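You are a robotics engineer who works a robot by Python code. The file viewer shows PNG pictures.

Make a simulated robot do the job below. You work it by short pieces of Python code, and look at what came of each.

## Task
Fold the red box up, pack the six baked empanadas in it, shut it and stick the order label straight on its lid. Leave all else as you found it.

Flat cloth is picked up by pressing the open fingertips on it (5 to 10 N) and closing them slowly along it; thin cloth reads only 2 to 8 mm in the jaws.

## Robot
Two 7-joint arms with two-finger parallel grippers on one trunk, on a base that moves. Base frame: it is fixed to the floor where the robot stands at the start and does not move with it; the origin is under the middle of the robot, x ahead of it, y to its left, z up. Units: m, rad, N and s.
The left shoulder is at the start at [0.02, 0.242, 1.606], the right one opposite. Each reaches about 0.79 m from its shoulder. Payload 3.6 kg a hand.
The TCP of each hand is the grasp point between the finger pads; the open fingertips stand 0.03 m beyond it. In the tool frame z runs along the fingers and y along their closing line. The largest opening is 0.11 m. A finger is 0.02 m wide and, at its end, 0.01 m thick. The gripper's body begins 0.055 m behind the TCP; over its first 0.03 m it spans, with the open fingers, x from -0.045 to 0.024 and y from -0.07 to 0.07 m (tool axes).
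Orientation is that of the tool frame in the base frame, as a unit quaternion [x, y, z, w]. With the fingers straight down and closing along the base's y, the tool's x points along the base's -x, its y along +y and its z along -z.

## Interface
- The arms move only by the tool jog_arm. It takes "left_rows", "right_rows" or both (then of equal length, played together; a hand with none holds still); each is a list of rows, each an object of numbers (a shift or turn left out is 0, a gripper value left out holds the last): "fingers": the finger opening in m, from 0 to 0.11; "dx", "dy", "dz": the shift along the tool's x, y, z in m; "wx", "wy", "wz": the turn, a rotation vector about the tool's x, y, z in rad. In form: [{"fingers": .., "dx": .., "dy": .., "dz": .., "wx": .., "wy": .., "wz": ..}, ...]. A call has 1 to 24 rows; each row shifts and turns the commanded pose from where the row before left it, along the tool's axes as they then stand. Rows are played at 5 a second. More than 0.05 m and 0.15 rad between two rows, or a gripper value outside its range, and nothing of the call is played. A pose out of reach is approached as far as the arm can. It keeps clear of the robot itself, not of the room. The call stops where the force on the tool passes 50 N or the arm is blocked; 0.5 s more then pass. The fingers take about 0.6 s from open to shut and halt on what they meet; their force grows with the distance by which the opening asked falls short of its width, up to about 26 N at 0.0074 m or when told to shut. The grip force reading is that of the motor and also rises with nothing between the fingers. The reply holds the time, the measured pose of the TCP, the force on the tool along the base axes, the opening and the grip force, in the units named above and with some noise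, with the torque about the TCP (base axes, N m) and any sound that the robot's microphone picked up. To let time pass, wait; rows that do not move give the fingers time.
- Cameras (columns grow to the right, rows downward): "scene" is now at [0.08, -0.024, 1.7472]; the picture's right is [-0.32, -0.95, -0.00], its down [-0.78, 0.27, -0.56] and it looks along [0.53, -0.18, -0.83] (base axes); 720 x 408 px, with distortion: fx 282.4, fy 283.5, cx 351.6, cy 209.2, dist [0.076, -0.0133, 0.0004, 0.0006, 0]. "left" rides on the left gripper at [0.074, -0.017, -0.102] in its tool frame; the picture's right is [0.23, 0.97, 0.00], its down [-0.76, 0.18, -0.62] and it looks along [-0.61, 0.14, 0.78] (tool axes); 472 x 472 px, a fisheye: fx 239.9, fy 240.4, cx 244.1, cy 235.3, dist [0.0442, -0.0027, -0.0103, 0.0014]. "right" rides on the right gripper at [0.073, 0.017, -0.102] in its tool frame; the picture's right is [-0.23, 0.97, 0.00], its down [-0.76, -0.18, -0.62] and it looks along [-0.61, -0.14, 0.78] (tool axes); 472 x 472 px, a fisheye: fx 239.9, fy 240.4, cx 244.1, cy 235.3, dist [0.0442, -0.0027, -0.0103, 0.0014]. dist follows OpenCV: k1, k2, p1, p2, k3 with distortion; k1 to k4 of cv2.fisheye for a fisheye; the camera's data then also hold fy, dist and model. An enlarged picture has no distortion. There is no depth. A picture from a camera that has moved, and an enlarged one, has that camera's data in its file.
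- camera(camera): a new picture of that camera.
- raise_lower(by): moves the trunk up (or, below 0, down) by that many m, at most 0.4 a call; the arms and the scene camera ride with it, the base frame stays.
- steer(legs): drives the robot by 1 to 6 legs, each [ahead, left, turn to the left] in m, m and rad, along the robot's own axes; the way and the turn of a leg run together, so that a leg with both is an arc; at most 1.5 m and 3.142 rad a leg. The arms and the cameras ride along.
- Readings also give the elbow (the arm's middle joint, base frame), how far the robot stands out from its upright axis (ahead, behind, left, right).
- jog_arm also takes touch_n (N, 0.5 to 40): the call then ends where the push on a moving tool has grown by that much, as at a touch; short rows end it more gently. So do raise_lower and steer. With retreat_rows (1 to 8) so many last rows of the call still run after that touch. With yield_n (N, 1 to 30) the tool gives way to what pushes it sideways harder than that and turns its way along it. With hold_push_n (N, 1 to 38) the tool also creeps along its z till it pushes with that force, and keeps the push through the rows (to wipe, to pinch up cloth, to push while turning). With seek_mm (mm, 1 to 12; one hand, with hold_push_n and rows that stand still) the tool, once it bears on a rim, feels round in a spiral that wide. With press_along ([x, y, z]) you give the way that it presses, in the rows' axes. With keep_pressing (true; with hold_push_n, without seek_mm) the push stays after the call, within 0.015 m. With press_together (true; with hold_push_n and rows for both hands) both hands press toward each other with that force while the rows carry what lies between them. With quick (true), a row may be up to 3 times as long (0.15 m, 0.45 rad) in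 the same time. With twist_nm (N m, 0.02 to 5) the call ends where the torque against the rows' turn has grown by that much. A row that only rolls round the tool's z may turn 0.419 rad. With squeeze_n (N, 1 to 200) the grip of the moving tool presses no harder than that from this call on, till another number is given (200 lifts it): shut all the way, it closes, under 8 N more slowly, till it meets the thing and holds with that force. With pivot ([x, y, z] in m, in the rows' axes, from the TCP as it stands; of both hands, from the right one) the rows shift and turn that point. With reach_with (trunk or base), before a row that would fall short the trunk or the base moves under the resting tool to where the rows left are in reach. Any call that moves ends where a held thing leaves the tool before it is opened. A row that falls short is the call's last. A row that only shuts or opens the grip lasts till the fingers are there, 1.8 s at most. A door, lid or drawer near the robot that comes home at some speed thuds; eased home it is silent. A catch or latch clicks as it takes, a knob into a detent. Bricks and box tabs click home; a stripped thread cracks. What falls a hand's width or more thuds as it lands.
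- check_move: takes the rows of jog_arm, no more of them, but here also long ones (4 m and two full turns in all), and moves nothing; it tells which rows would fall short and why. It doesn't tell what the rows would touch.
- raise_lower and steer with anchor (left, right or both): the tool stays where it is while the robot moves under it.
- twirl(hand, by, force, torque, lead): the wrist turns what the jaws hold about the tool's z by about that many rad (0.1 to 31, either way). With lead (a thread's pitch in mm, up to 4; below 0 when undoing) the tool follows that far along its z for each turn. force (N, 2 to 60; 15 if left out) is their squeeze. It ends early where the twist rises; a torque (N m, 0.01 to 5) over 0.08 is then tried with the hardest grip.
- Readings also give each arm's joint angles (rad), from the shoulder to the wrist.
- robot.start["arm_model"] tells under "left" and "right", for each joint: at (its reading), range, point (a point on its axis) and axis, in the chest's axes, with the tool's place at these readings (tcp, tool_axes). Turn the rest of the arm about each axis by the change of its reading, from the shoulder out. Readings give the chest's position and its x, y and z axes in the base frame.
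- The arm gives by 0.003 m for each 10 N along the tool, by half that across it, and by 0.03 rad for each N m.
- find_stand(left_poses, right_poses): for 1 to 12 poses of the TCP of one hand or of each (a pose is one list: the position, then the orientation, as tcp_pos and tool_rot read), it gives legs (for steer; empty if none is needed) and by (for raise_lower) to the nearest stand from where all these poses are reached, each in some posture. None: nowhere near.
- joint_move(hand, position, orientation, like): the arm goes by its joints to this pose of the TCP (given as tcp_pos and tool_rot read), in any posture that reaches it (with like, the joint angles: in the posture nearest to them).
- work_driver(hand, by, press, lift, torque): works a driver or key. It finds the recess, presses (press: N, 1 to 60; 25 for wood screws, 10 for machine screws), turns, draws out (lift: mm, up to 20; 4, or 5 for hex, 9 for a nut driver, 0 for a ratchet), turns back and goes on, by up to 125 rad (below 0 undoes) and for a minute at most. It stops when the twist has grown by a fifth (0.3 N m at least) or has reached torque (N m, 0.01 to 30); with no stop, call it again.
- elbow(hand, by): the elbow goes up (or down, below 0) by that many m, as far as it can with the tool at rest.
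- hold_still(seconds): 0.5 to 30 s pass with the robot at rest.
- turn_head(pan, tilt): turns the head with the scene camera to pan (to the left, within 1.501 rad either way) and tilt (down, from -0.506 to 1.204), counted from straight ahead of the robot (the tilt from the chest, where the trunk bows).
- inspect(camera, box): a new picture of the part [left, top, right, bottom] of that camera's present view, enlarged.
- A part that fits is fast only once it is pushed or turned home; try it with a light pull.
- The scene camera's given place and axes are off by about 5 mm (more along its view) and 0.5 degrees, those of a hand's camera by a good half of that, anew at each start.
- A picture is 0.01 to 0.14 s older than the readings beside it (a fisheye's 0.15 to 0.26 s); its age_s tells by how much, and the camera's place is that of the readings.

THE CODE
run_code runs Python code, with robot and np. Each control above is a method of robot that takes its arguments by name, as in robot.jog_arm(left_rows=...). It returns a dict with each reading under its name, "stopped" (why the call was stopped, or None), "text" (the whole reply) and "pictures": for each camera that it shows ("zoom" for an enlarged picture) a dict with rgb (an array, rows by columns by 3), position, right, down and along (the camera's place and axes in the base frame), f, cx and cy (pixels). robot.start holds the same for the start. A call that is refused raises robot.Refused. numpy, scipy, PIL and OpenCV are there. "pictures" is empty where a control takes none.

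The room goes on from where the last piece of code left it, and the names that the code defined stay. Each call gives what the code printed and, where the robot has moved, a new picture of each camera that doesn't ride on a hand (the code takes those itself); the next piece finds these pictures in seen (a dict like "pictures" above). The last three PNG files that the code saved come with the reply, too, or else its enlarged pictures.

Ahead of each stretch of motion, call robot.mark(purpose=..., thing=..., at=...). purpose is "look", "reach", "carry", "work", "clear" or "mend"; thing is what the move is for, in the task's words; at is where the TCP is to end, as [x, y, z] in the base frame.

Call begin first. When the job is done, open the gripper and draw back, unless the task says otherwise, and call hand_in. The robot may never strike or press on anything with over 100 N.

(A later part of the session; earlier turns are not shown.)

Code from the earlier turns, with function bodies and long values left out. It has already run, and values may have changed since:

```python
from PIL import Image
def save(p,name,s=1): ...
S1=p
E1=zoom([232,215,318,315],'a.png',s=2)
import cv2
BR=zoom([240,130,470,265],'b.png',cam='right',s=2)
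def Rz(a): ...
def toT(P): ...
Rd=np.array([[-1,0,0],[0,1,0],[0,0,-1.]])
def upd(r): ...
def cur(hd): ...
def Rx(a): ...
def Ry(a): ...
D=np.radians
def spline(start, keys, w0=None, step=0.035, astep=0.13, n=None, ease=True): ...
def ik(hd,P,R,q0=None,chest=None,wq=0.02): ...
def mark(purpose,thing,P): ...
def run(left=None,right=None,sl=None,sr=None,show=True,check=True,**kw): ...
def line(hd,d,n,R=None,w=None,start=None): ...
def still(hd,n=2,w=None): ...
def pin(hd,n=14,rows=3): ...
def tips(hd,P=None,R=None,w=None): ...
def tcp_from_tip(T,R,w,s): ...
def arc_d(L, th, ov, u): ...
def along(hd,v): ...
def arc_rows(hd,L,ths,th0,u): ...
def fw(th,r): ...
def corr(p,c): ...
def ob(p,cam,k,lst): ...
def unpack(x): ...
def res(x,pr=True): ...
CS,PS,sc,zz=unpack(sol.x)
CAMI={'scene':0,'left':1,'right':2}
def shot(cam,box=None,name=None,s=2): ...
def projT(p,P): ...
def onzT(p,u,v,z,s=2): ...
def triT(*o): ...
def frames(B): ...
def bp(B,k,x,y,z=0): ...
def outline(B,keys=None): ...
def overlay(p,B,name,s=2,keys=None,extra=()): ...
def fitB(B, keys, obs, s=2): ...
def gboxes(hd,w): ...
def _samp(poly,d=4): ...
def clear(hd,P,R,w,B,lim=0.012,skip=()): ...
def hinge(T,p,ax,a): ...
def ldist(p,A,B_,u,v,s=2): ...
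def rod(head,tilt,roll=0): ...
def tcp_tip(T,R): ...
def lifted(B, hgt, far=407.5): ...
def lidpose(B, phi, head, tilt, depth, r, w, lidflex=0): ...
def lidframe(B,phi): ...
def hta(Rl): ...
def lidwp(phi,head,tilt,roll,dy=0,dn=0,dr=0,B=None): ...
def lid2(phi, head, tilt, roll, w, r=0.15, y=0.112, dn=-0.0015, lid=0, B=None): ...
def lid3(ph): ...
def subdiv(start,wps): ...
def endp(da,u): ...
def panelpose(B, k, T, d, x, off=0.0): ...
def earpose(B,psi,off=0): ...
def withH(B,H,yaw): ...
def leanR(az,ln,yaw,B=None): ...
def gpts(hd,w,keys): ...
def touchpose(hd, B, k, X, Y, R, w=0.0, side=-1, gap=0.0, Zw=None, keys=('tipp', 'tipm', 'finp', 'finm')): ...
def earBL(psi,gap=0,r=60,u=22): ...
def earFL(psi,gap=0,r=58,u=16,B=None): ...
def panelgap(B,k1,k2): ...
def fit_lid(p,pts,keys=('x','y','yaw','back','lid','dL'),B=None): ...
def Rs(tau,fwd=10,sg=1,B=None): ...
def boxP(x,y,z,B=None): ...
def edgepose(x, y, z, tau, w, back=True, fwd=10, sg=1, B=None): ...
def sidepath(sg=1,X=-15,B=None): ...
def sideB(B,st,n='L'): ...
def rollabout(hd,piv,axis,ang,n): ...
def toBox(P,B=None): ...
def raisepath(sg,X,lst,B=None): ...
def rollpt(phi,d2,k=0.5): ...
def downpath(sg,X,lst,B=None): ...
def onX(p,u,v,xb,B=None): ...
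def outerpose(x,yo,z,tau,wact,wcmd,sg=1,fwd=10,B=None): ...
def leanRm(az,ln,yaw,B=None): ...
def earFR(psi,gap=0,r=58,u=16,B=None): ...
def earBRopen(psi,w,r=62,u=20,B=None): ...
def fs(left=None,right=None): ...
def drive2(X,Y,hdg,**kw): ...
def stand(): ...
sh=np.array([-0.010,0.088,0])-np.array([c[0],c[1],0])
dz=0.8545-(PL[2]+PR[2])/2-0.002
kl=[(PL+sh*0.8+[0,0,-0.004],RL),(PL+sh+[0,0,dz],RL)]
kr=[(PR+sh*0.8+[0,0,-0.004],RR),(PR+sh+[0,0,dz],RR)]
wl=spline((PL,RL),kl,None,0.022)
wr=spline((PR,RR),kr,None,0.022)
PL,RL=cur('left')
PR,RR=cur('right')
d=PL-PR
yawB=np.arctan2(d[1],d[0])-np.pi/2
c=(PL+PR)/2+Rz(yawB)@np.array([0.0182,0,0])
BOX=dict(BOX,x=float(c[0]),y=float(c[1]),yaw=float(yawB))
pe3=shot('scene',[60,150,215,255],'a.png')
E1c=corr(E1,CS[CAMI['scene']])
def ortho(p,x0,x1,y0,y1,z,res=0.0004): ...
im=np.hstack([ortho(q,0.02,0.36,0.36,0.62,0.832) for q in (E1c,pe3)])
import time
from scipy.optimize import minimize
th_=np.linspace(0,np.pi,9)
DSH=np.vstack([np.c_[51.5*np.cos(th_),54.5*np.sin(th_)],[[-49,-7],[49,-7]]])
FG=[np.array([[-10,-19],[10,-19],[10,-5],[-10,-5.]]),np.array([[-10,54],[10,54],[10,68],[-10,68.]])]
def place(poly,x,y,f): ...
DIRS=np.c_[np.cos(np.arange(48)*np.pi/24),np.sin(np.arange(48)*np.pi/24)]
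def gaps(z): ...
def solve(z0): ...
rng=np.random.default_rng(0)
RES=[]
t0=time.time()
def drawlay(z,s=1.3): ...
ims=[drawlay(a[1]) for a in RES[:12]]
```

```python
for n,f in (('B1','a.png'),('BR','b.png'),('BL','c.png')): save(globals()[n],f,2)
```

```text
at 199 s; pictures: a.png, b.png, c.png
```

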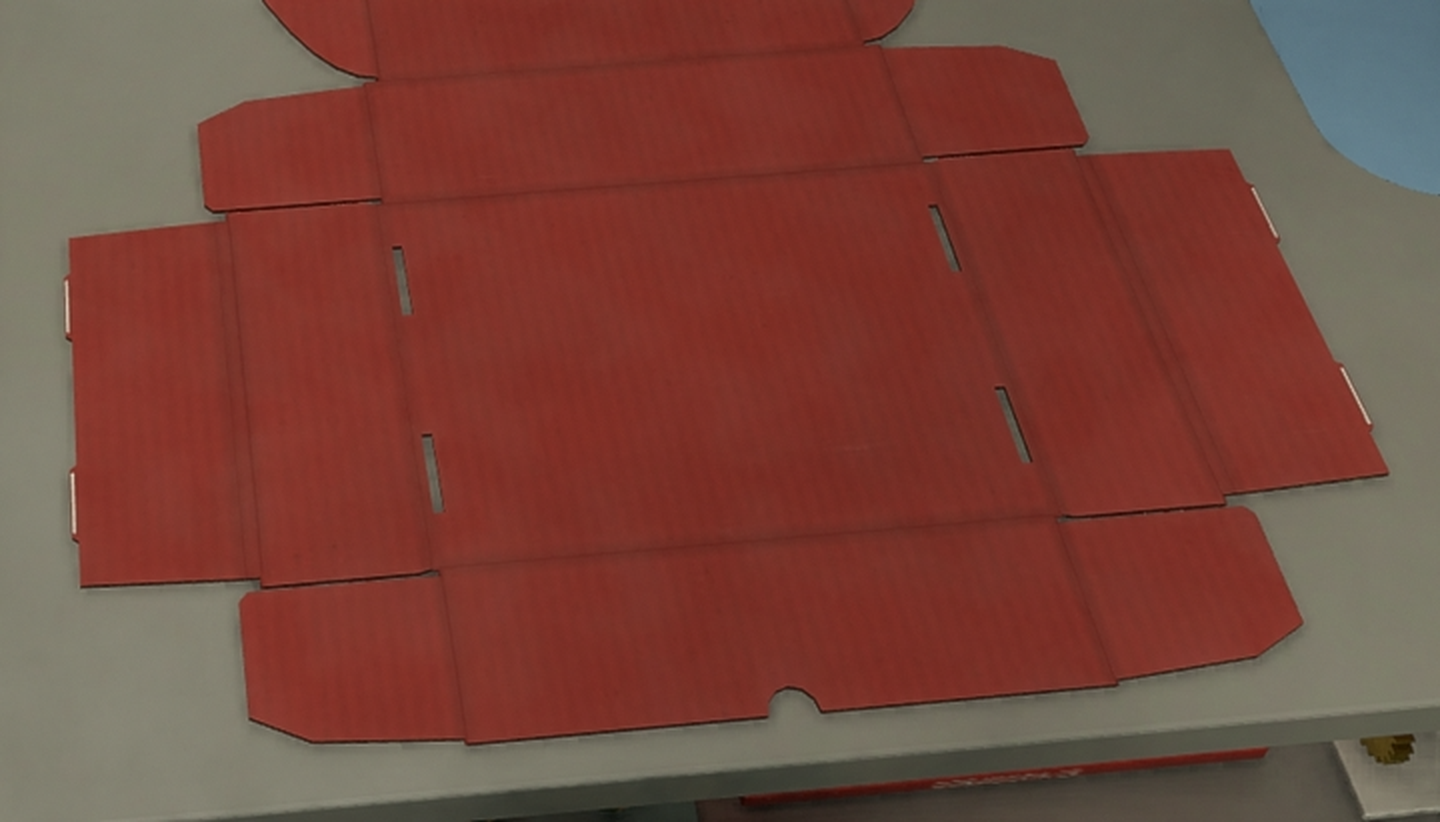

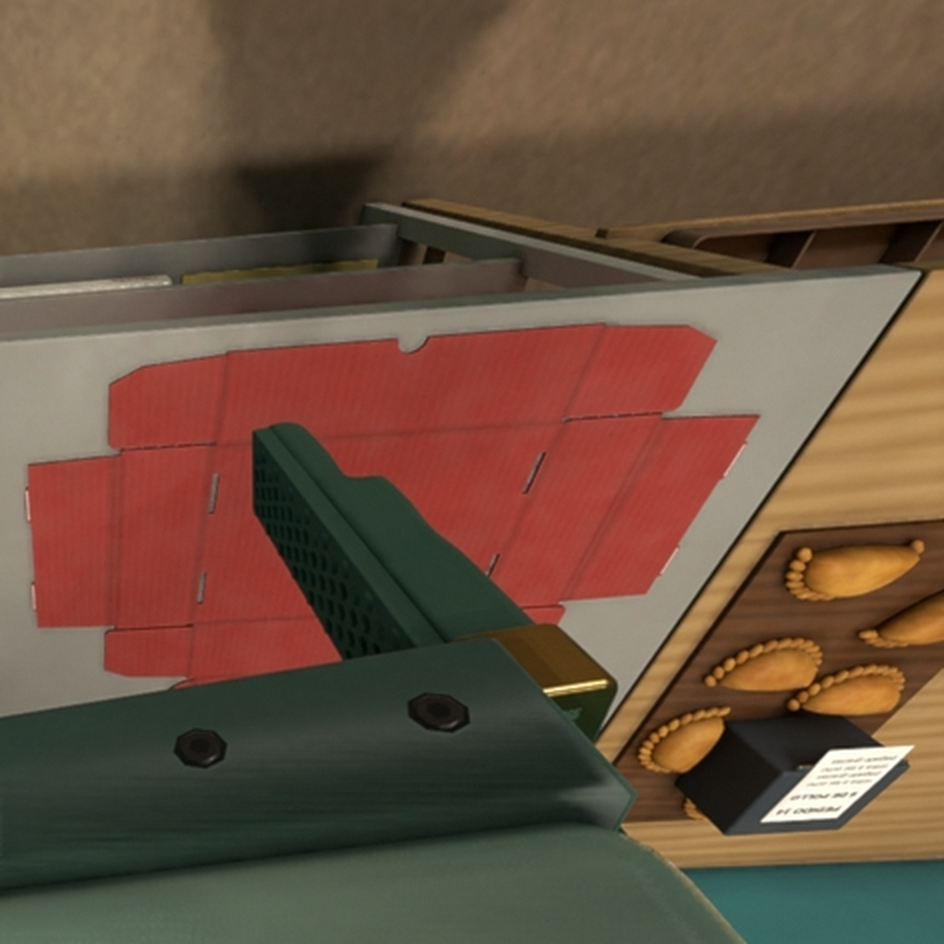

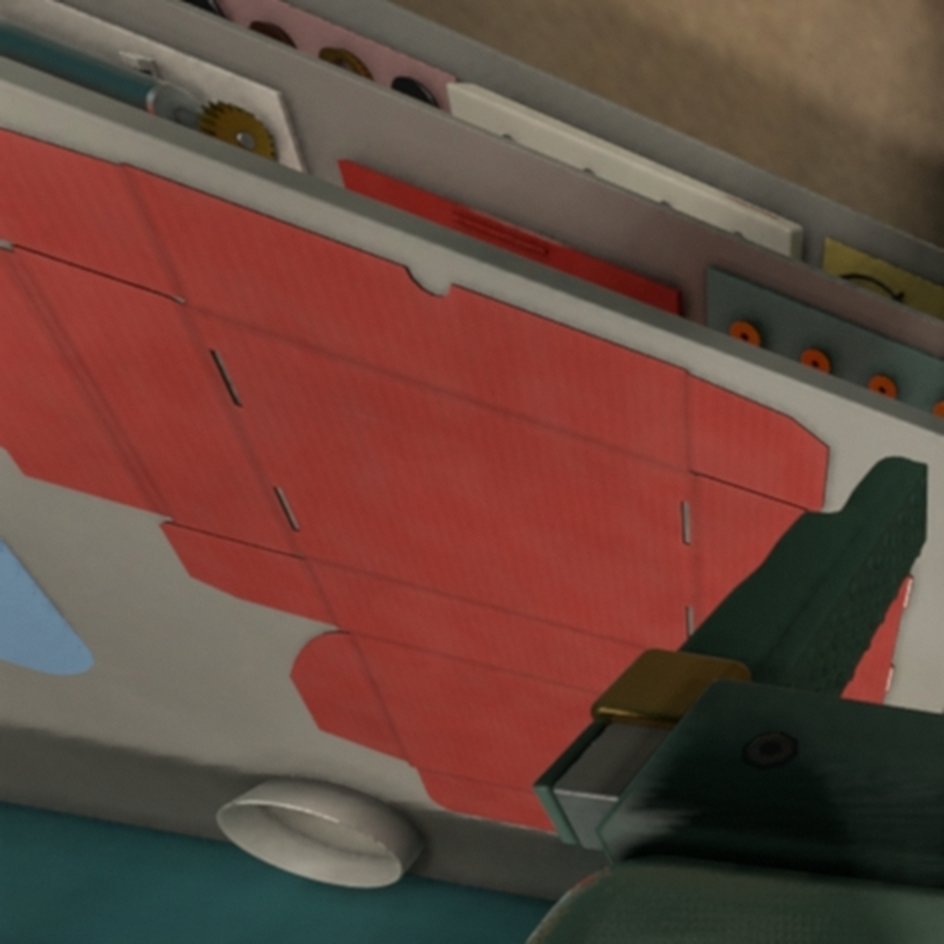

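```python
im=Image.fromarray(S1['rgb']).crop((315,80,450,180)).resize((1350,1000),Image.LANCZOS);im.save('a.png')
Image.fromarray(BR['rgb']).crop((300,340,472,450)).resize((1376,880),Image.LANCZOS).save('b.png')
BRc=corr(BR,CS[CAMI['right']])
print(toT(BR['position']),[onzT(BRc,*uv,0.832) for uv in ((686,800),(688,812),(698,817))],onzT(BRc,725,712,0.832),onzT(BRc,917,546,0.832))
print(onzT(E1c,703,97,0.855),onzT(E1c,703,97,0.85),onzT(E1c,703,97,0.835))
```

```text
[-0.3113 -0.2875  1.3308] [array([0.4024, 0.4888, 0.832 ]), array([0.4275, 0.5048, 0.832 ]), array([0.439 , 0.5232, 0.832 ])] [0.247  0.4446 0.832 ] [0.0429 0.4885 0.832 ]
[0.4159 0.5368 0.855 ] [0.4211 0.5383 0.85  ] [0.4366 0.543  0.835 ]
at 199 s; pictures: a.png, b.png
```

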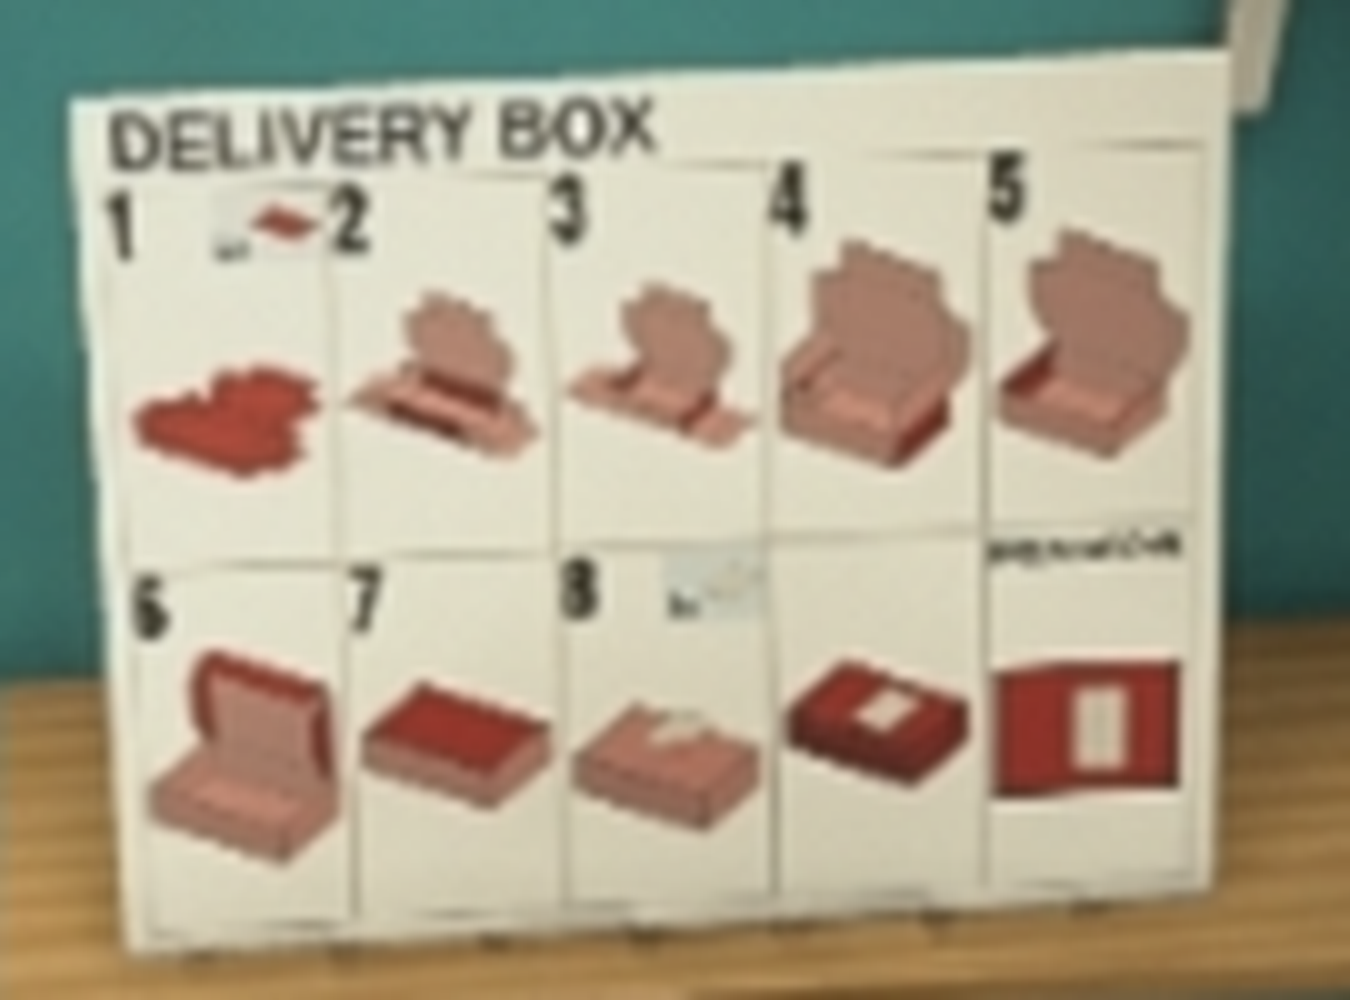

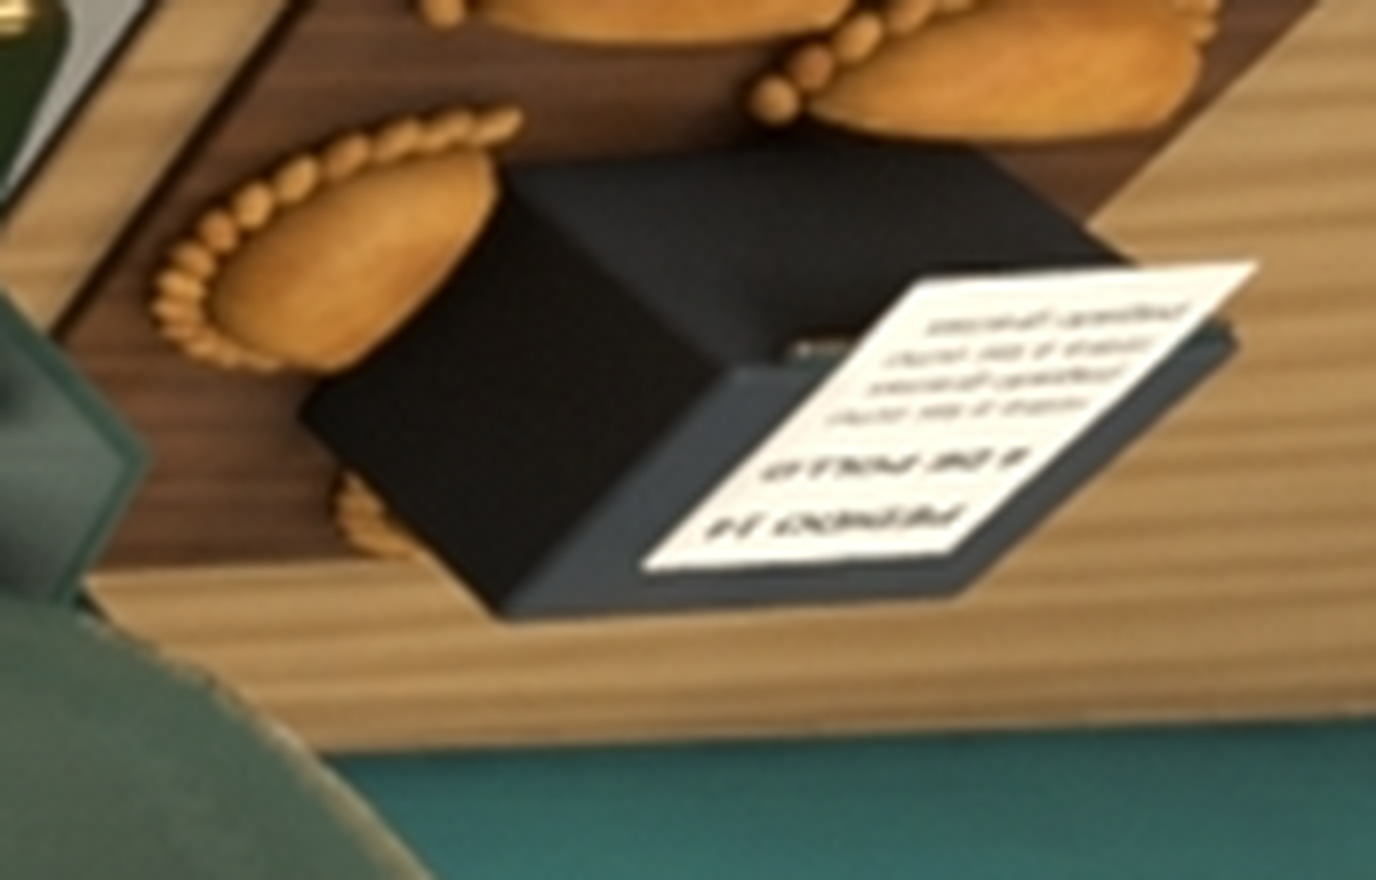

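```python
ND=72;TH=np.arange(ND)*2*np.pi/ND;NX,NY=np.cos(TH),np.sin(TH)
th_=np.linspace(0,np.pi,31)
DS=np.vstack([np.c_[51*np.cos(th_),54*np.sin(th_)],[[-49.5,-5],[49.5,-5],[46,-7],[-46,-7]]])
def rect(u0,u1,v0,v1): return np.array([[u0,v0],[u1,v0],[u1,v1],[u0,v1]],float)
SH={'D':DS,'b':rect(-9,9,-17,-5),'c':rect(-9,9,54,66),'e1':rect(51,63,0,18),'e2':rect(-63,-51,0,18)}
AG=np.arange(1440)*2*np.pi/1440
def table(poly):
    q=np.c_[poly[:,1]-24.5,-poly[:,0]]   # local frame with x along the facing
    d=q@np.array([np.cos(AG),np.sin(AG)]);i=d.argmax(0)
    return d.max(0),(q[i,0]*-np.sin(AG)+q[i,1]*np.cos(AG))
TB={k:table(v) for k,v in SH.items()}
def supp(k,x,y,f,u0=None):
    ia=np.round((TH[None,:]-f[:,None])*1440/(2*np.pi)).astype(int)%1440
    h_,dh=TB[k][0][ia],-TB[k][1][ia];du=None
    if u0 is not None:
        du=np.sin(f[:,None]-TH[None,:]);h_=h_+u0[:,None]*du;dh=dh+u0[:,None]*np.cos(f[:,None]-TH[None,:])
    return h_+x[:,None]*NX+y[:,None]*NY,dh,du
def evalz(Z,target,ends=(5,),mside=124.5,mfront=83.5):
    N=len(Z);G=np.zeros_like(Z);E_=np.zeros(N);mn=np.full(N,1e9);ar=np.arange(N)
    S=[supp('D',Z[:,i,0],Z[:,i,1],Z[:,i,2]) for i in range(6)]
    Fs=[[supp(k,Z[:,i,0],Z[:,i,1],Z[:,i,2],None if i in ends else Z[:,i,3]) for k in (('e1','e2') if i in ends else ('b','c'))] for i in range(6)]
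    def add(i,s,d,wt):
        G[:,i,0]+=wt*NX[d];G[:,i,1]+=wt*NY[d];G[:,i,2]+=wt*s[1][ar,d]
        if s[2] is not None: G[:,i,3]+=wt*s[2][ar,d]
    def pen(g):
        nonlocal E_,mn
        mn=np.minimum(mn,g);v=np.maximum(target-g,0);E_=E_+v*v;return 2*v
    for i in range(6):
        for d,l,lf in ((0,88.5,86),(18,mside,126),(36,mfront,88),(54,mside,126)):
            dd=np.full(N,d);add(i,S[i],dd,pen(l-S[i][0][:,d]))
            for s in Fs[i]: add(i,s,dd,pen(lf-s[0][:,d]))
        for j in range(i):
            ho=np.roll(S[j][0],36,1)
            for s in [S[i]]+Fs[i]:
                g=-(s[0]+ho);d=g.argmax(1);wt=pen(g[ar,d]);add(i,s,d,wt);add(j,S[j],(d+36)%72,wt)
        f=Z[:,i,2]+(np.pi/2 if i in ends else 0);cx=np.abs(np.cos(f))
        wt=pen(96-Z[:,i,0]-70*cx);G[:,i,0]+=wt;G[:,i,2]+=wt*70*np.sign(np.cos(f))*-np.sin(f)
    return E_,G,mn
def optim(Z,it,target,lr=1.0,**kw):
    m=np.zeros_like(Z);sc=np.array([1,1,1/900.,1.])
    for t in range(it):
        E_,G,mn=evalz(Z,target,**kw);m=0.75*m+G*sc*0.035*lr;m=np.clip(m,-np.array([4,4,0.12,3]),np.array([4,4,0.12,3]));Z=Z-m;Z[:,:,3]=np.clip(Z[:,:,3],-12,12)
    E_,G,mn=evalz(Z,target,**kw);return Z,E_,mn
rng=np.random.default_rng(1);N=500
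Z=np.zeros((N,6,4));cells=np.array([(x,y) for y in (-82,0,82) for x in (42,-42)],float)
for n in range(N): Z[n,:,:2]=cells[rng.permutation(6)]+rng.normal(size=(6,2))*[10,16]
Z[:,:,2]=rng.uniform(-np.pi,np.pi,(N,6))
t0=time.time();Z,E_,mn=optim(Z,120,3.0);print(time.time()-t0)
o=np.argsort(E_);print(np.round(E_[o[:12]]),np.round(mn[o[:12]],1))
```

```text
7.784053802490234
[12. 34. 37. 45. 47. 48. 50. 52. 53. 55. 65. 65.] [ 1.4  0.6  0.3 -0.7  0.3 -0.7 -0.4 -0.6 -0.2 -0.7 -1.9 -0.9]
at 199 s; pictures: none, as the robot has not moved
```

```python
POOL=[(E_[i],Z[i]) for i in o[:40]]
t0=time.time()
for gen in range(5):
    N=500;Zn=np.zeros((N,6,4))
    for n in range(N):
        if n<150 and gen<3:
            Zn[n,:,:2]=cells[rng.permutation(6)]+rng.normal(size=(6,2))*[10,16];Zn[n,:,2]=rng.uniform(-np.pi,np.pi,6);continue
        z=POOL[rng.integers(min(len(POOL),30))][1].copy();k=rng.integers(4)
        if k==0: z=z[rng.permutation(6)]
        elif k==1: i=rng.integers(6);z[i,2]=rng.uniform(-np.pi,np.pi)
        elif k==2: i,j=rng.choice(6,2,replace=False);z[[i,j]]=z[[j,i]]
        else: z+=rng.normal(size=(6,4))*[8,8,0.4,5]
        Zn[n]=z
    Zn,En,mnn=optim(Zn,120,4.0)
    allp=[(En[i],Zn[i]) for i in np.argsort(En)[:80]]+(POOL if gen else [])
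    allp.sort(key=lambda a:a[0]);POOL=[]
    for e,z in allp:
        if all(np.abs(np.sort(z[:,1])-np.sort(q[:,1])).max()>6 or np.abs(z[5,:2]-q[5,:2]).max()>15 for _,q in POOL): POOL.append((e,z))
print(time.time()-t0,[round(a[0]) for a in POOL[:12]])
Zb=np.array([a[1] for a in POOL[:12]]);Zb,Eb,mb=optim(Zb,400,4.0);print(np.round(Eb),np.round(mb,1))
def drawlay(z,s=1.3,ends=(5,)):
    im=np.full((260,360,3),255,np.uint8);T=lambda q:np.round(np.c_[180-q[:,1]*s,130-q[:,0]*s]).astype(np.int32)
    cv2.polylines(im,[T(np.array([[89,129.5],[89,-129.5],[-89,-129.5],[-89,129.5]]))],True,(200,0,0),1)
    for i,q in enumerate(z): cv2.fillPoly(im,[T(place(DS[:33],*q[:3]))],(230,170,60))
    for i,q in enumerate(z):
        for k in (('e1','e2') if i in ends else ('b','c')): cv2.polylines(im,[T(place(SH[k]+[0 if i in ends else q[3],0],*q[:3]))],True,(0,100,0),1)
        cv2.putText(im,str(i+1),tuple(T(q[None,:2])[0].tolist()),0,0.6,(0,0,0),2)
    return im
ims=[drawlay(z) for z in Zb]
Image.fromarray(np.vstack([np.hstack(ims[i:i+4]) for i in range(0,12,4)])).save('a.png')
```

```text
35.22690963745117 [15, 28, 35, 35, 39, 39, 40, 41, 41, 42, 42, 44]
[16. 28. 36. 34. 38. 38. 41. 42. 42. 41. 43. 45.] [2.4 2.  0.1 1.4 1.1 1.7 1.3 1.2 1.2 0.8 0.6 1. ]
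at 199 s; pictures: a.png
```

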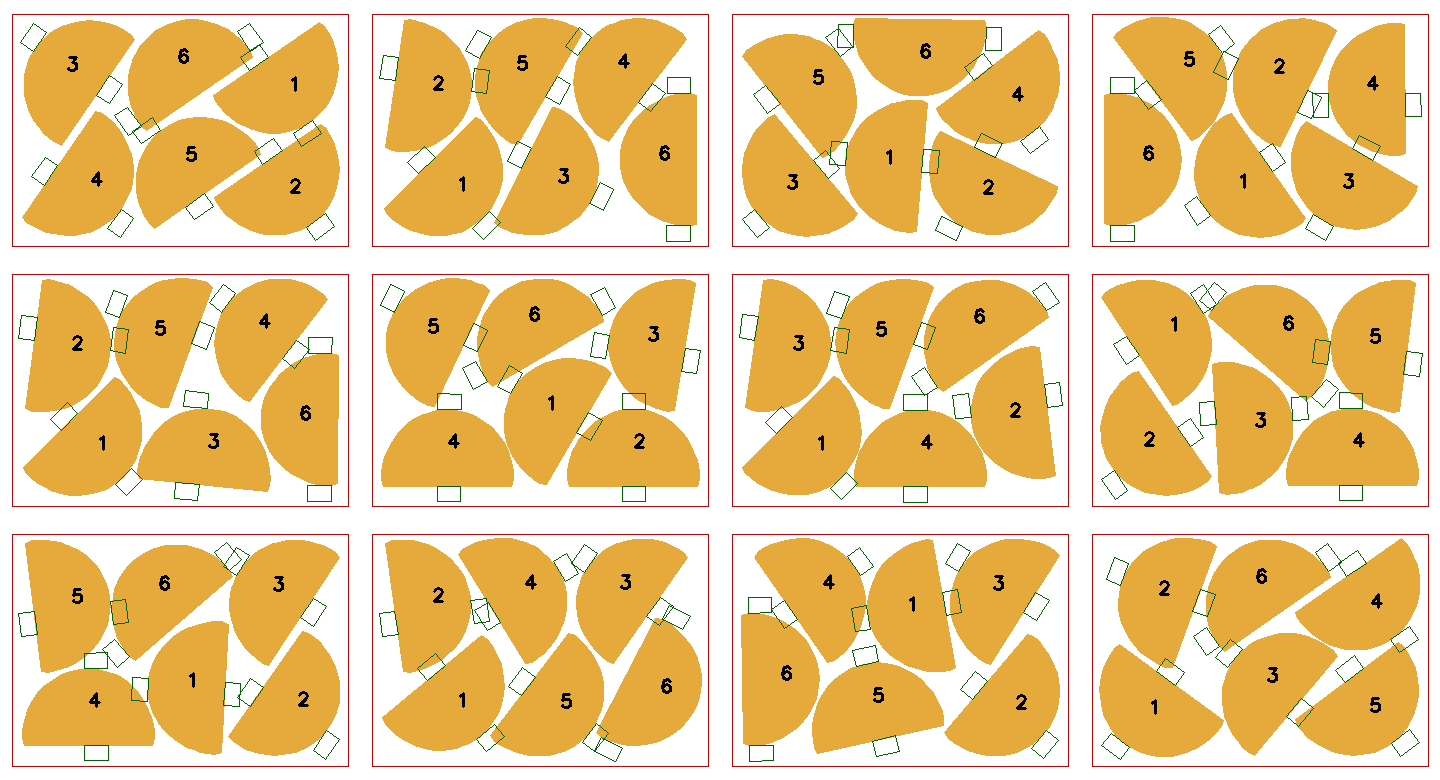

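```python
import itertools
F0=np.array([1.4,48.7,178.8,178.0,-93.5,0.0])+30
cands=[]
for z in Zb[:6]:
    for mir in (1,-1):
        zz=z.copy();zz[:,1]*=mir;zz[:,2]*=mir;zz[:,3]*=mir
        for pm in itertools.permutations(range(5)): cands.append(zz[list(pm)+[5]])
C=np.array(cands);E0,_,_=evalz(C,4.0);C=C[np.argsort(E0)[:900]]
t0=time.time();C,Ec,mc=optim(C,150,4.0);print(time.time()-t0)
wrap=lambda a:(a+180)%360-180
out=[]
for z,e,m in zip(C,Ec,mc):
    f=np.degrees(z[:,2]);best=None
    for pm in itertools.permutations(range(4)):
        rot=np.abs(wrap(f-F0[list(pm)+[4,5]]))
        c=(np.maximum(rot-30,0)**2).sum()/1000
        if best is None or c<best[0]: best=(c,pm,np.round(rot))
    out.append((e+best[0],e,m,best[1],best[2],z))
out.sort(key=lambda a:a[0]);sel=[]
for a in out:
    if all(np.abs(a[5][4:,:2]-b[5][4:,:2]).max()>20 for b in sel): sel.append(a)
for a in sel[:8]: print(round(a[0]),round(a[1]),round(a[2],1),[i+1 for i in a[3]],a[4])
ims=[drawlay(a[5]) for a in sel[:8]]
Image.fromarray(np.vstack([np.hstack(ims[i:i+4]) for i in range(0,8,4)])).save('a.png')
```

```text
14.009353637695312
16 15 2.5 [3, 4, 1, 2] [ 6.  7.  3. 24. 61.  5.]
23 18 2.3 [2, 4, 3, 1] [46. 63. 64. 66.  8. 65.]
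25 18 2.3 [4, 3, 2, 1] [63. 64. 46. 87. 29. 65.]
29 27 2.0 [1, 4, 3, 2] [21. 16. 53. 20. 51. 60.]
30 27 2.1 [3, 2, 4, 1] [ 6. 24. 28.  4. 84.  5.]
34 15 2.5 [3, 2, 1, 4] [  6. 136.   3.  27. 118.   5.]
39 33 1.3 [3, 4, 1, 2] [24.  2. 96. 26. 27. 60.]
39 27 1.5 [3, 2, 4, 1] [ 58.   8.  83.  33.  11. 120.]
at 199 s; pictures: a.png
```

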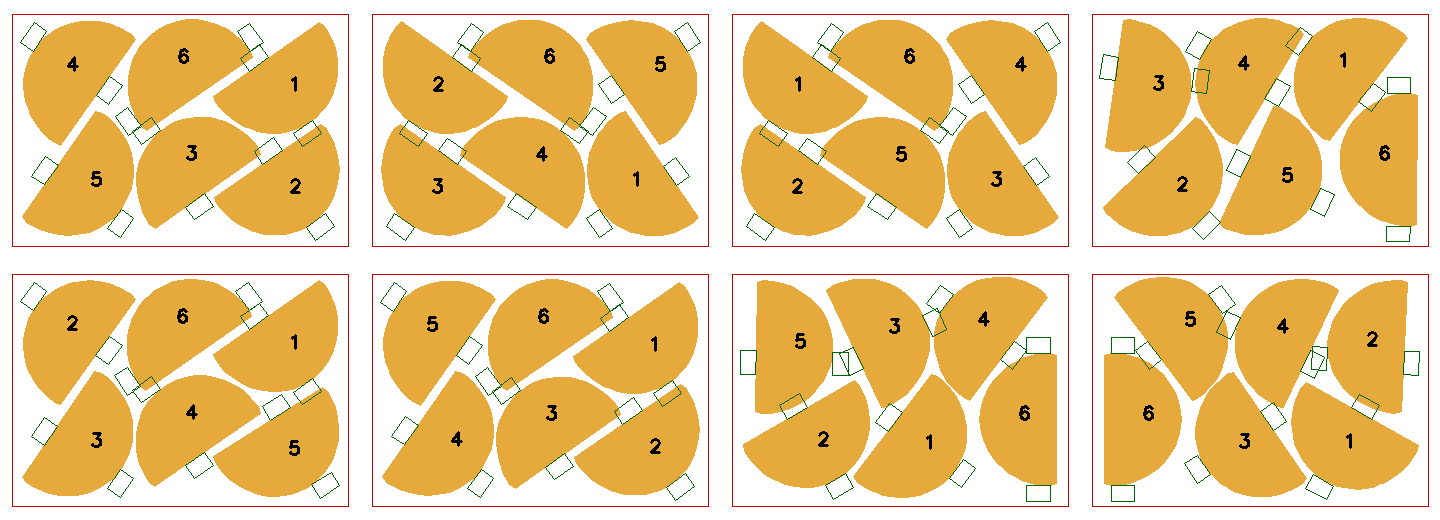

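```python
LAY=sel[0][5].copy();print(np.round(np.c_[LAY[:,:2],np.degrees(LAY[:,2]),LAY[:,3]],1))
def emp(A,B_,side):
    A=np.array(A);B_=np.array(B_);d=B_-A;f=np.degrees(np.arctan2(d[1],d[0]))+90*side
    return dict(M=(A+B_)/2,f=wrap(f))
EM={1:emp((0.0424,0.4836),(0.0436,0.3912),1),2:emp((0.0736,0.5744),(0.1428,0.5136),1),3:emp((0.198,0.490),(0.1964,0.3972),-1),4:emp((0.2404,0.598),(0.2388,0.5052),-1),5:emp((0.2428,0.4352),(0.335,0.4296),-1)}
print(EM)
def euv(e,u,v):
    f=D(e['f']);return e['M']+(v*np.array([np.cos(f),np.sin(f)])+u*np.array([np.sin(f),-np.cos(f)]))/1000
def slot(q,B=None):
    B=B or BOX;f=q[2]+B['yaw'];c=boxP(q[0],q[1],0,B)[:2]
    return dict(M=c-0.0245*np.array([np.cos(f),np.sin(f)]),f=wrap(np.degrees(f)))
ZB=0.826
def grasp(e,s,lam,u0=0,z0=ZB,roll=0,v=24.5,gap=0.0015):
    R=Rz(D(e['f']+90*s))@Rx(D(roll))@Ry(-D(lam))@Rd
    T=np.r_[euv(e,u0,v),z0+gap+0.01*np.sin(D(abs(lam)))+0.035*abs(np.sin(D(roll)))]
    return T-0.03*R[:,2],R
PLAN=[(3,1,15),(4,1,0),(1,-1,0),(2,-1,15),(5,1,0)]
for i,(n,s,lam) in enumerate(PLAN):
    g=grasp(EM[n],s,lam,LAY[i,3]);q=grasp(slot(LAY[i]),s,lam,LAY[i,3],z0=0.8235)
    print(n,'pick',g[0],round(EM[n]['f']+90*s),'place',q[0],round(wrap(slot(LAY[i])['f']+90*s)),clear('left',q[0],q[1],0.066,BOX,0.008,skip=('base',)))
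    for P,R in (g,q):
        qq,err,el=ik('left',P,R);print('   ik',round(err,4),np.round(el,3),np.round(qq,2))
```

```text
[[  30.8  -83.1 -144.9    7.1]
 [ -47.5  -83.9 -145.4   -4.4]
 [ -22.7   -4.2   34.9  -12. ]
 [  46.3   87.5   54.8    6.3]
 [ -42.6   69.  -124.7   10.6]
 [  52.2    2.2   34.7  -12. ]]
{1: {'M': array([0.043 , 0.4374]), 'f': np.float64(0.7440592028887067)}, 2: {'M': array([0.1082, 0.544 ]), 'f': np.float64(48.69704930357355)}, 3: {'M': array([0.1972, 0.4436]), 'f': np.float64(179.0122396003602)}, 4: {'M': array([0.2396, 0.5516]), 'f': np.float64(179.0122396003602)}, 5: {'M': array([0.2889, 0.4324]), 'f': np.float64(-93.47573410916083)}}
3 pick [0.173  0.4589 0.8591] 269 place [-0.027   0.0154  0.8566] -85 [(4.5, 'tipm', 'table'), (4.5, 'tipp', 'table')]
   ik 0.0 [-0.098  0.6    1.08 ] [ 0.33  0.77 -0.14  1.25  1.54 -1.7  -0.7 ]
   ik 0.0 [-0.109  0.343  1.055] [ 0.73  0.03 -0.93  1.2   1.05 -1.61  0.34]
4 pick [0.215  0.5476 0.8575] 269 place [-0.0936  0.0349  0.855 ] -86 [(-0.5, 'carm', 'front'), (0.1, 'finm', 'front'), (1.4, 'carm', 't1R'), (1.4, 'carm', 't2R'), (3.6, 'tipm', 'front'), (4.5, 'tipm', 'table'), (4.5, 'tipp', 'table'), (5.3, 'carm', 'eFR'), (5.8, 'finm', 't2R'), (5.9, 'finm', 't1R'), (7.8, 'carm', 'sR')]
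   ik 0.0001 [-0.062  0.597  1.115] [ 0.54  0.86 -0.34  0.96  1.43 -1.67 -0.82]
   ik 0.0 [-0.136  0.321  1.049] [ 0.69 -0.07 -0.99  1.23  1.15 -2.02  0.65]
1 pick [0.0673 0.4497 0.8575] -89 place [-0.0332  0.1077  0.855 ] -85 [(4.5, 'tipm', 'table'), (4.5, 'tipp', 'table')]
   ik 0.0 [-0.12   0.66   1.114] [ 0.13  1.   -0.42  1.77  1.44 -1.68 -0.12]
   ik 0.0 [-0.105  0.388  1.041] [ 0.65  0.16 -0.91  1.42  1.24 -2.06  0.58]
2 pick [0.1233 0.5633 0.8591] -41 place [0.0729 0.1415 0.8566] -65 [(-7.2, 'finp', 't2L'), (-4.5, 'finp', 'eBL'), (-3.7, 'carp', 't1L'), (-3.7, 'carp', 't2L'), (-3.2, 'carp', 'sL'), (-2.6, 'finp', 'sL'), (-2.3, 'finp', 't1L'), (0.1, 'carp', 'eBL'), (1.3, 'body', 'dL'), (2.4, 'tipp', 't2L'), (4.5, 'tipm', 'table'), (4.5, 'tipp', 'table'), (5.2, 'tipp', 'back'), (5.4, 'body', 't1L'), (5.4, 'body', 't2L'), (5.7, 'tipp', 'eBL'), (6.0, 'body', 'sL'), (6.7, 'finp', 'back'), (7.6, 'body', 'lid')]
   ik 0.0 [-0.193  0.665  1.073] [-0.18  0.77  0.3   1.58  1.36 -1.54  0.03]
   ik 0.0 [-0.082  0.442  1.049] [ 0.64  0.34 -0.76  1.4   1.1  -1.63  0.49]
5 pick [0.2768 0.4086 0.8575] -3 place [-0.0171  0.1786  0.855 ] -65 [(1.6, 'carp', 't1L'), (1.6, 'carp', 't2L'), (3.8, 'finm', 'front'), (3.9, 'carm', 'front'), (4.5, 'tipm', 'table'), (4.5, 'tipp', 'table'), (5.6, 'tipm', 'front'), (6.2, 'carp', 'eFL')]
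   ik 0.0042 [0.005 0.434 1.164] [ 1.1   0.45 -0.57  0.21  1.17 -1.44  0.52]
   ik 0.0 [-0.104  0.454  1.032] [ 0.54  0.34 -0.83  1.62  1.29 -2.1   0.9 ]
at 199 s; pictures: none, as the robot has not moved
```

```python
bodyP=np.array([[-29,-72],[29,-72],[48,-35],[48,35],[29,72],[-29,72],[-48,35],[-48,-35]],float)
SH.update({'fu':rect(-10,10,-27,76),'body':bodyP+[0,24.5],'fue':rect(-73,73,-1,19),'bodye':bodyP[:,::-1]+[0,9]})
TB={k:table(v) for k,v in SH.items()}
def supp2(k,Zi,o=None,al=-np.pi/2):
    x,y,f=Zi[:,0],Zi[:,1],Zi[:,2]
    ia=np.round((TH[None,:]-f[:,None])*1440/(2*np.pi)).astype(int)%1440
    h_,dh=TB[k][0][ia],-TB[k][1][ia];du=None
    if o is not None:
        a=f[:,None]+al-TH[None,:];du=np.cos(a);h_=h_+o[:,None]*du;dh=dh-o[:,None]*np.sin(a)
    return h_+x[:,None]*NX+y[:,None]*NY,dh,du
def evalz(Z,target,ends=(5,),mside=124.5,mfront=83.5,fixed=()):
    N=len(Z);G=np.zeros_like(Z);E_=np.zeros(N);mn=np.full(N,1e9);ar=np.arange(N)
    S=[supp2('D',Z[:,i]) for i in range(6)]
    def add(i,s,d,wt,cu=1,ct=0):
        G[:,i,0]+=wt*NX[d];G[:,i,1]+=wt*NY[d];G[:,i,2]+=wt*s[1][ar,d]
        if s[2] is not None: G[:,i,3]+=cu*wt*s[2][ar,d];G[:,i,4]+=ct*wt*s[2][ar,d]
    def pen(g):
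        nonlocal E_,mn
        mn=np.minimum(mn,g);v=np.maximum(target-g,0);E_=E_+v*v;return 2*v
    for i in range(6):
        if i in fixed: continue
        e=i in ends;al=0 if e else -np.pi/2;u0=Z[:,i,3]*(0 if e else 1);t=Z[:,i,4];cu=0 if e else 1
        Fs=[supp2(k,Z[:,i],None if e else u0) for k in (('e1','e2') if e else ('b','c'))]
        fu=supp2('fue' if e else 'fu',Z[:,i],u0+69*t,al);bd=supp2('bodye' if e else 'body',Z[:,i],u0+83*t,al)
        for d,l,lf,lu in ((0,88.5,88,92),(18,mside,128,131),(36,mfront,89,97),(54,mside,128,131)):
            dd=np.full(N,d);add(i,S[i],dd,pen(l-S[i][0][:,d]))
            for s in Fs: add(i,s,dd,pen(lf-s[0][:,d]))
            add(i,fu,dd,pen(lu-fu[0][:,d]),cu,69)
        add(i,bd,np.full(N,0),pen(98-bd[0][:,0]),cu,83)
        for j in range(i):
            ho=np.roll(S[j][0],36,1)
            for s in [S[i]]+Fs:
                g=-(s[0]+ho);d=g.argmax(1);wt=pen(g[ar,d]);add(i,s,d,wt);add(j,S[j],(d+36)%72,wt)
    for i in fixed: G[:,i]=0
    return E_,G,mn
def optim(Z,it,target,lr=1.0,**kw):
    m=np.zeros_like(Z);sc=np.array([1,1,1/900.,1.,1/3000.]);cl=np.array([4,4,0.12,3,0.05])
    for t in range(it):
        E_,G,mn=evalz(Z,target,**kw);m=np.clip(0.75*m+G*sc*0.035*lr,-cl,cl);Z=Z-m;Z[:,:,3]=np.clip(Z[:,:,3],-12,12);Z[:,:,4]=np.clip(Z[:,:,4],-0.28,0.28)
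    E_,G,mn=evalz(Z,target,**kw);return Z,E_,mn
POOL=[(0,np.c_[a[5],np.zeros(6)]) for a in sel[:15]]+[(0,np.c_[z,np.zeros(6)]) for z in Zb]
t0=time.time()
for gen in range(6):
    N=450;Zn=np.zeros((N,6,5))
    for n in range(N):
        if n<len(POOL) and gen==0: Zn[n]=POOL[n][1];continue
        if n>=N-120 and gen<4:
            Zn[n,:,:2]=cells[rng.permutation(6)]+rng.normal(size=(6,2))*[10,16];Zn[n,:,2]=rng.uniform(-np.pi,np.pi,6);continue
        z=POOL[rng.integers(min(len(POOL),25))][1].copy();k=rng.integers(5)
        if k==0: z=z[rng.permutation(6)]
        elif k==1: i=rng.integers(6);z[i,2]=rng.uniform(-np.pi,np.pi)
        elif k==2: i,j=rng.choice(6,2,replace=False);z[[i,j]]=z[[j,i]]
        elif k==3: z[:,0]*=-1;z[:,2]=np.pi-z[:,2];z[:,3:]*=-1
        else: z+=rng.normal(size=(6,5))*[8,8,0.4,5,0.1]
        Zn[n]=z
    Zn,En,mnn=optim(Zn,110,4.0)
    allp=[(En[i],Zn[i]) for i in np.argsort(En)[:80]]+(POOL if gen else [])
    allp.sort(key=lambda a:a[0]);POOL=[]
    for e,z in allp:
        if all(np.abs(np.sort(z[:,1])-np.sort(q[:,1])).max()>6 or np.abs(z[5,:2]-q[5,:2]).max()>15 for _,q in POOL): POOL.append((e,z))
Zb=np.array([a[1] for a in POOL[:12]]);Zb,Eb,mb=optim(Zb,400,4.0);print(time.time()-t0,np.round(Eb),np.round(mb,1))
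ims=[drawlay(z) for z in Zb]
Image.fromarray(np.vstack([np.hstack(ims[i:i+4]) for i in range(0,12,4)])).save('a.png')
```

```text
52.300891399383545 [12. 13. 27. 28. 28. 39. 34. 42. 40. 43. 44. 41.] [ 2.2  2.2  1.7  1.5  0.9  1.2  1.5 -0.   1.2  1.6  1.3  1. ]
at 199 s; pictures: a.png
```

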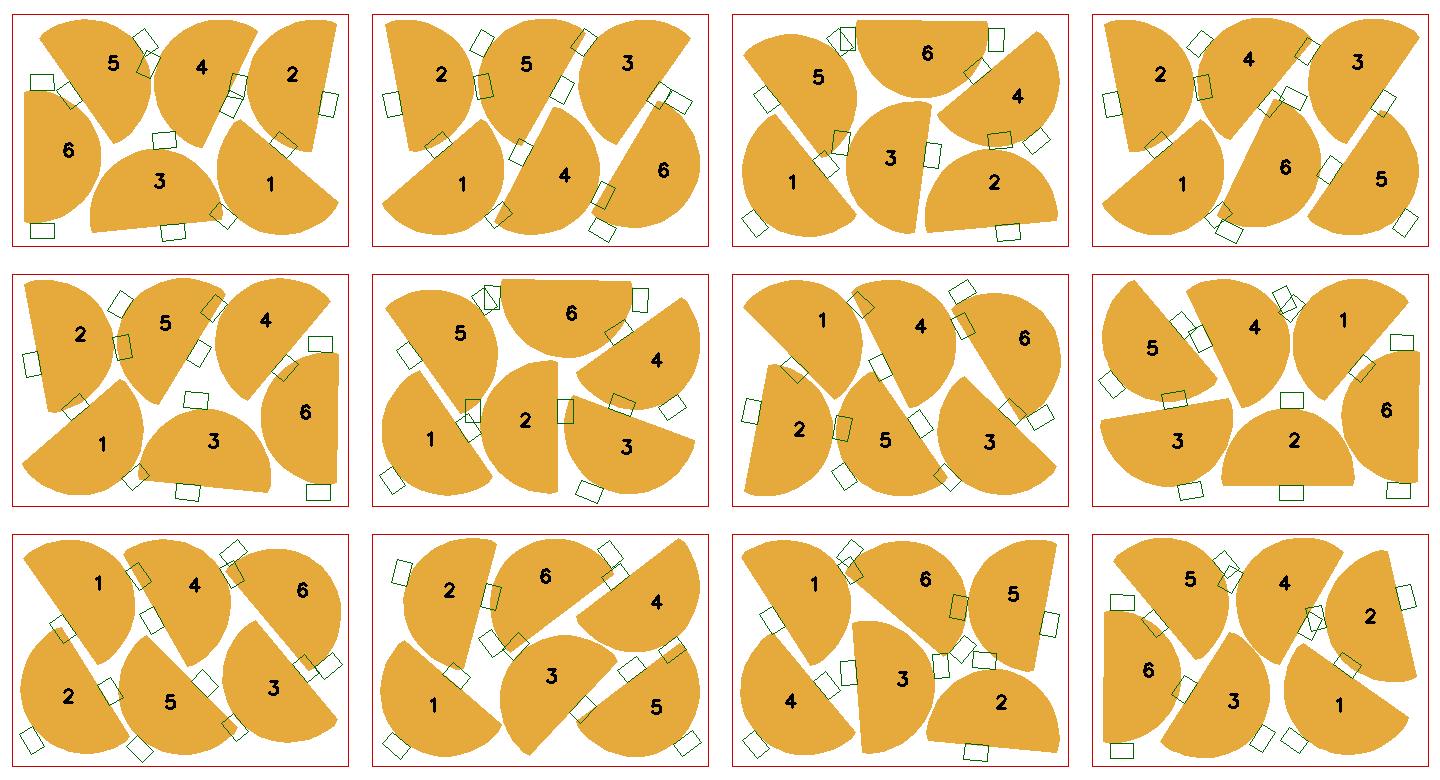

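```python
cands=[]
for z in Zb[:5]:
    for mir in (1,-1):
        zz=z.copy();zz[:,1]*=mir;zz[:,2]*=mir;zz[:5,3:]*=mir
        for pm in itertools.permutations(range(5)): cands.append(zz[list(pm)+[5]])
C=np.array(cands);E0,_,_=evalz(C,4.0);C=C[np.argsort(E0)[:500]]
t0=time.time();C,Ec,mc=optim(C,200,4.0);print(time.time()-t0)
out=[]
for z,e,m in zip(C,Ec,mc):
    f=np.degrees(z[:,2]);best=None
    for pm in itertools.permutations(range(4)):
        rot=wrap(f-F0[list(pm)+[4,5]]);i4=pm.index(3)
        c=(np.maximum(np.abs(rot)-30,0)**2).sum()/1000+(max(0,14-z[i4,3]-73*z[i4,4])**2)/40
        if best is None or c<best[0]: best=(c,pm,np.round(rot))
    out.append((e+best[0],e,m,best[1],best[2],z))
out.sort(key=lambda a:a[0]);sel=[]
for a in out:
    if all(np.abs(a[5][4:,:2]-b[5][4:,:2]).max()>20 for b in sel): sel.append(a)
for a in sel[:8]: print(round(a[0]),round(a[1]),round(a[2],1),[i+1 for i in a[3]],a[4],'u0',np.round(a[5][:,3]),'lean',np.round(np.degrees(np.arctan(a[5][:,4]))))
ims=[drawlay(a[5]) for a in sel[:8]]
Image.fromarray(np.vstack([np.hstack(ims[i:i+4]) for i in range(0,8,4)])).save('a.png')
```

```text
17.495673179626465
21 13 1.9 [3, 4, 1, 2] [ 12.  73. -96. -24.  58.  60.] u0 [-12.  12.  10.   0.  -7.   1.] lean [  2.  16.   6. -16. -16.  12.]
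23 13 2.2 [4, 3, 2, 1] [-69.  96.  39.  48.   3.  91.] u0 [ 12.  -0.   7. -12.  -3.  -9.] lean [ 16.  15.   7. -16.  16. -10.]
29 13 2.0 [3, 2, 1, 4] [ -69.    0.   33.   97.   69. -120.] u0 [ 12. -12. -10.  -1.   7.   1.] lean [ -2. -16.  -6.  16.  16.  12.]
30 12 2.2 [3, 2, 4, 1] [ 12. -84.  73. -96. 119.  60.] u0 [-12. -12.  12.  10.   0.   1.] lean [  2. -16.  16.   6. -16.  12.]
31 29 1.1 [2, 3, 4, 1] [-24.  11.  73. -37.   7.  60.] u0 [ -1. -12.  12. -12.  -1.   1.] lean [-16.   2.  16. -16.  14.  12.]
34 13 2.0 [4, 3, 2, 1] [ -68. -130.  -14.  -26.    8. -120.] u0 [ 12. -12. -10.   7.  -1.   1.] lean [ -2. -16.  -6.  16.  16.  12.]
38 28 1.5 [4, 2, 1, 3] [-69.  46.  48.  96.  14.  86.] u0 [ 12. -11. -12.  -1.   7. -12.] lean [ 14.  -5. -16.  15.  16. -14.]
39 36 1.1 [4, 2, 3, 1] [ 78. -24.  11. -37. -16.  60.] u0 [ 10.  -0. -12.  -3.  12.   1.] lean [  6. -16.   2. -16.  16.  12.]
at 199 s; pictures: a.png
```

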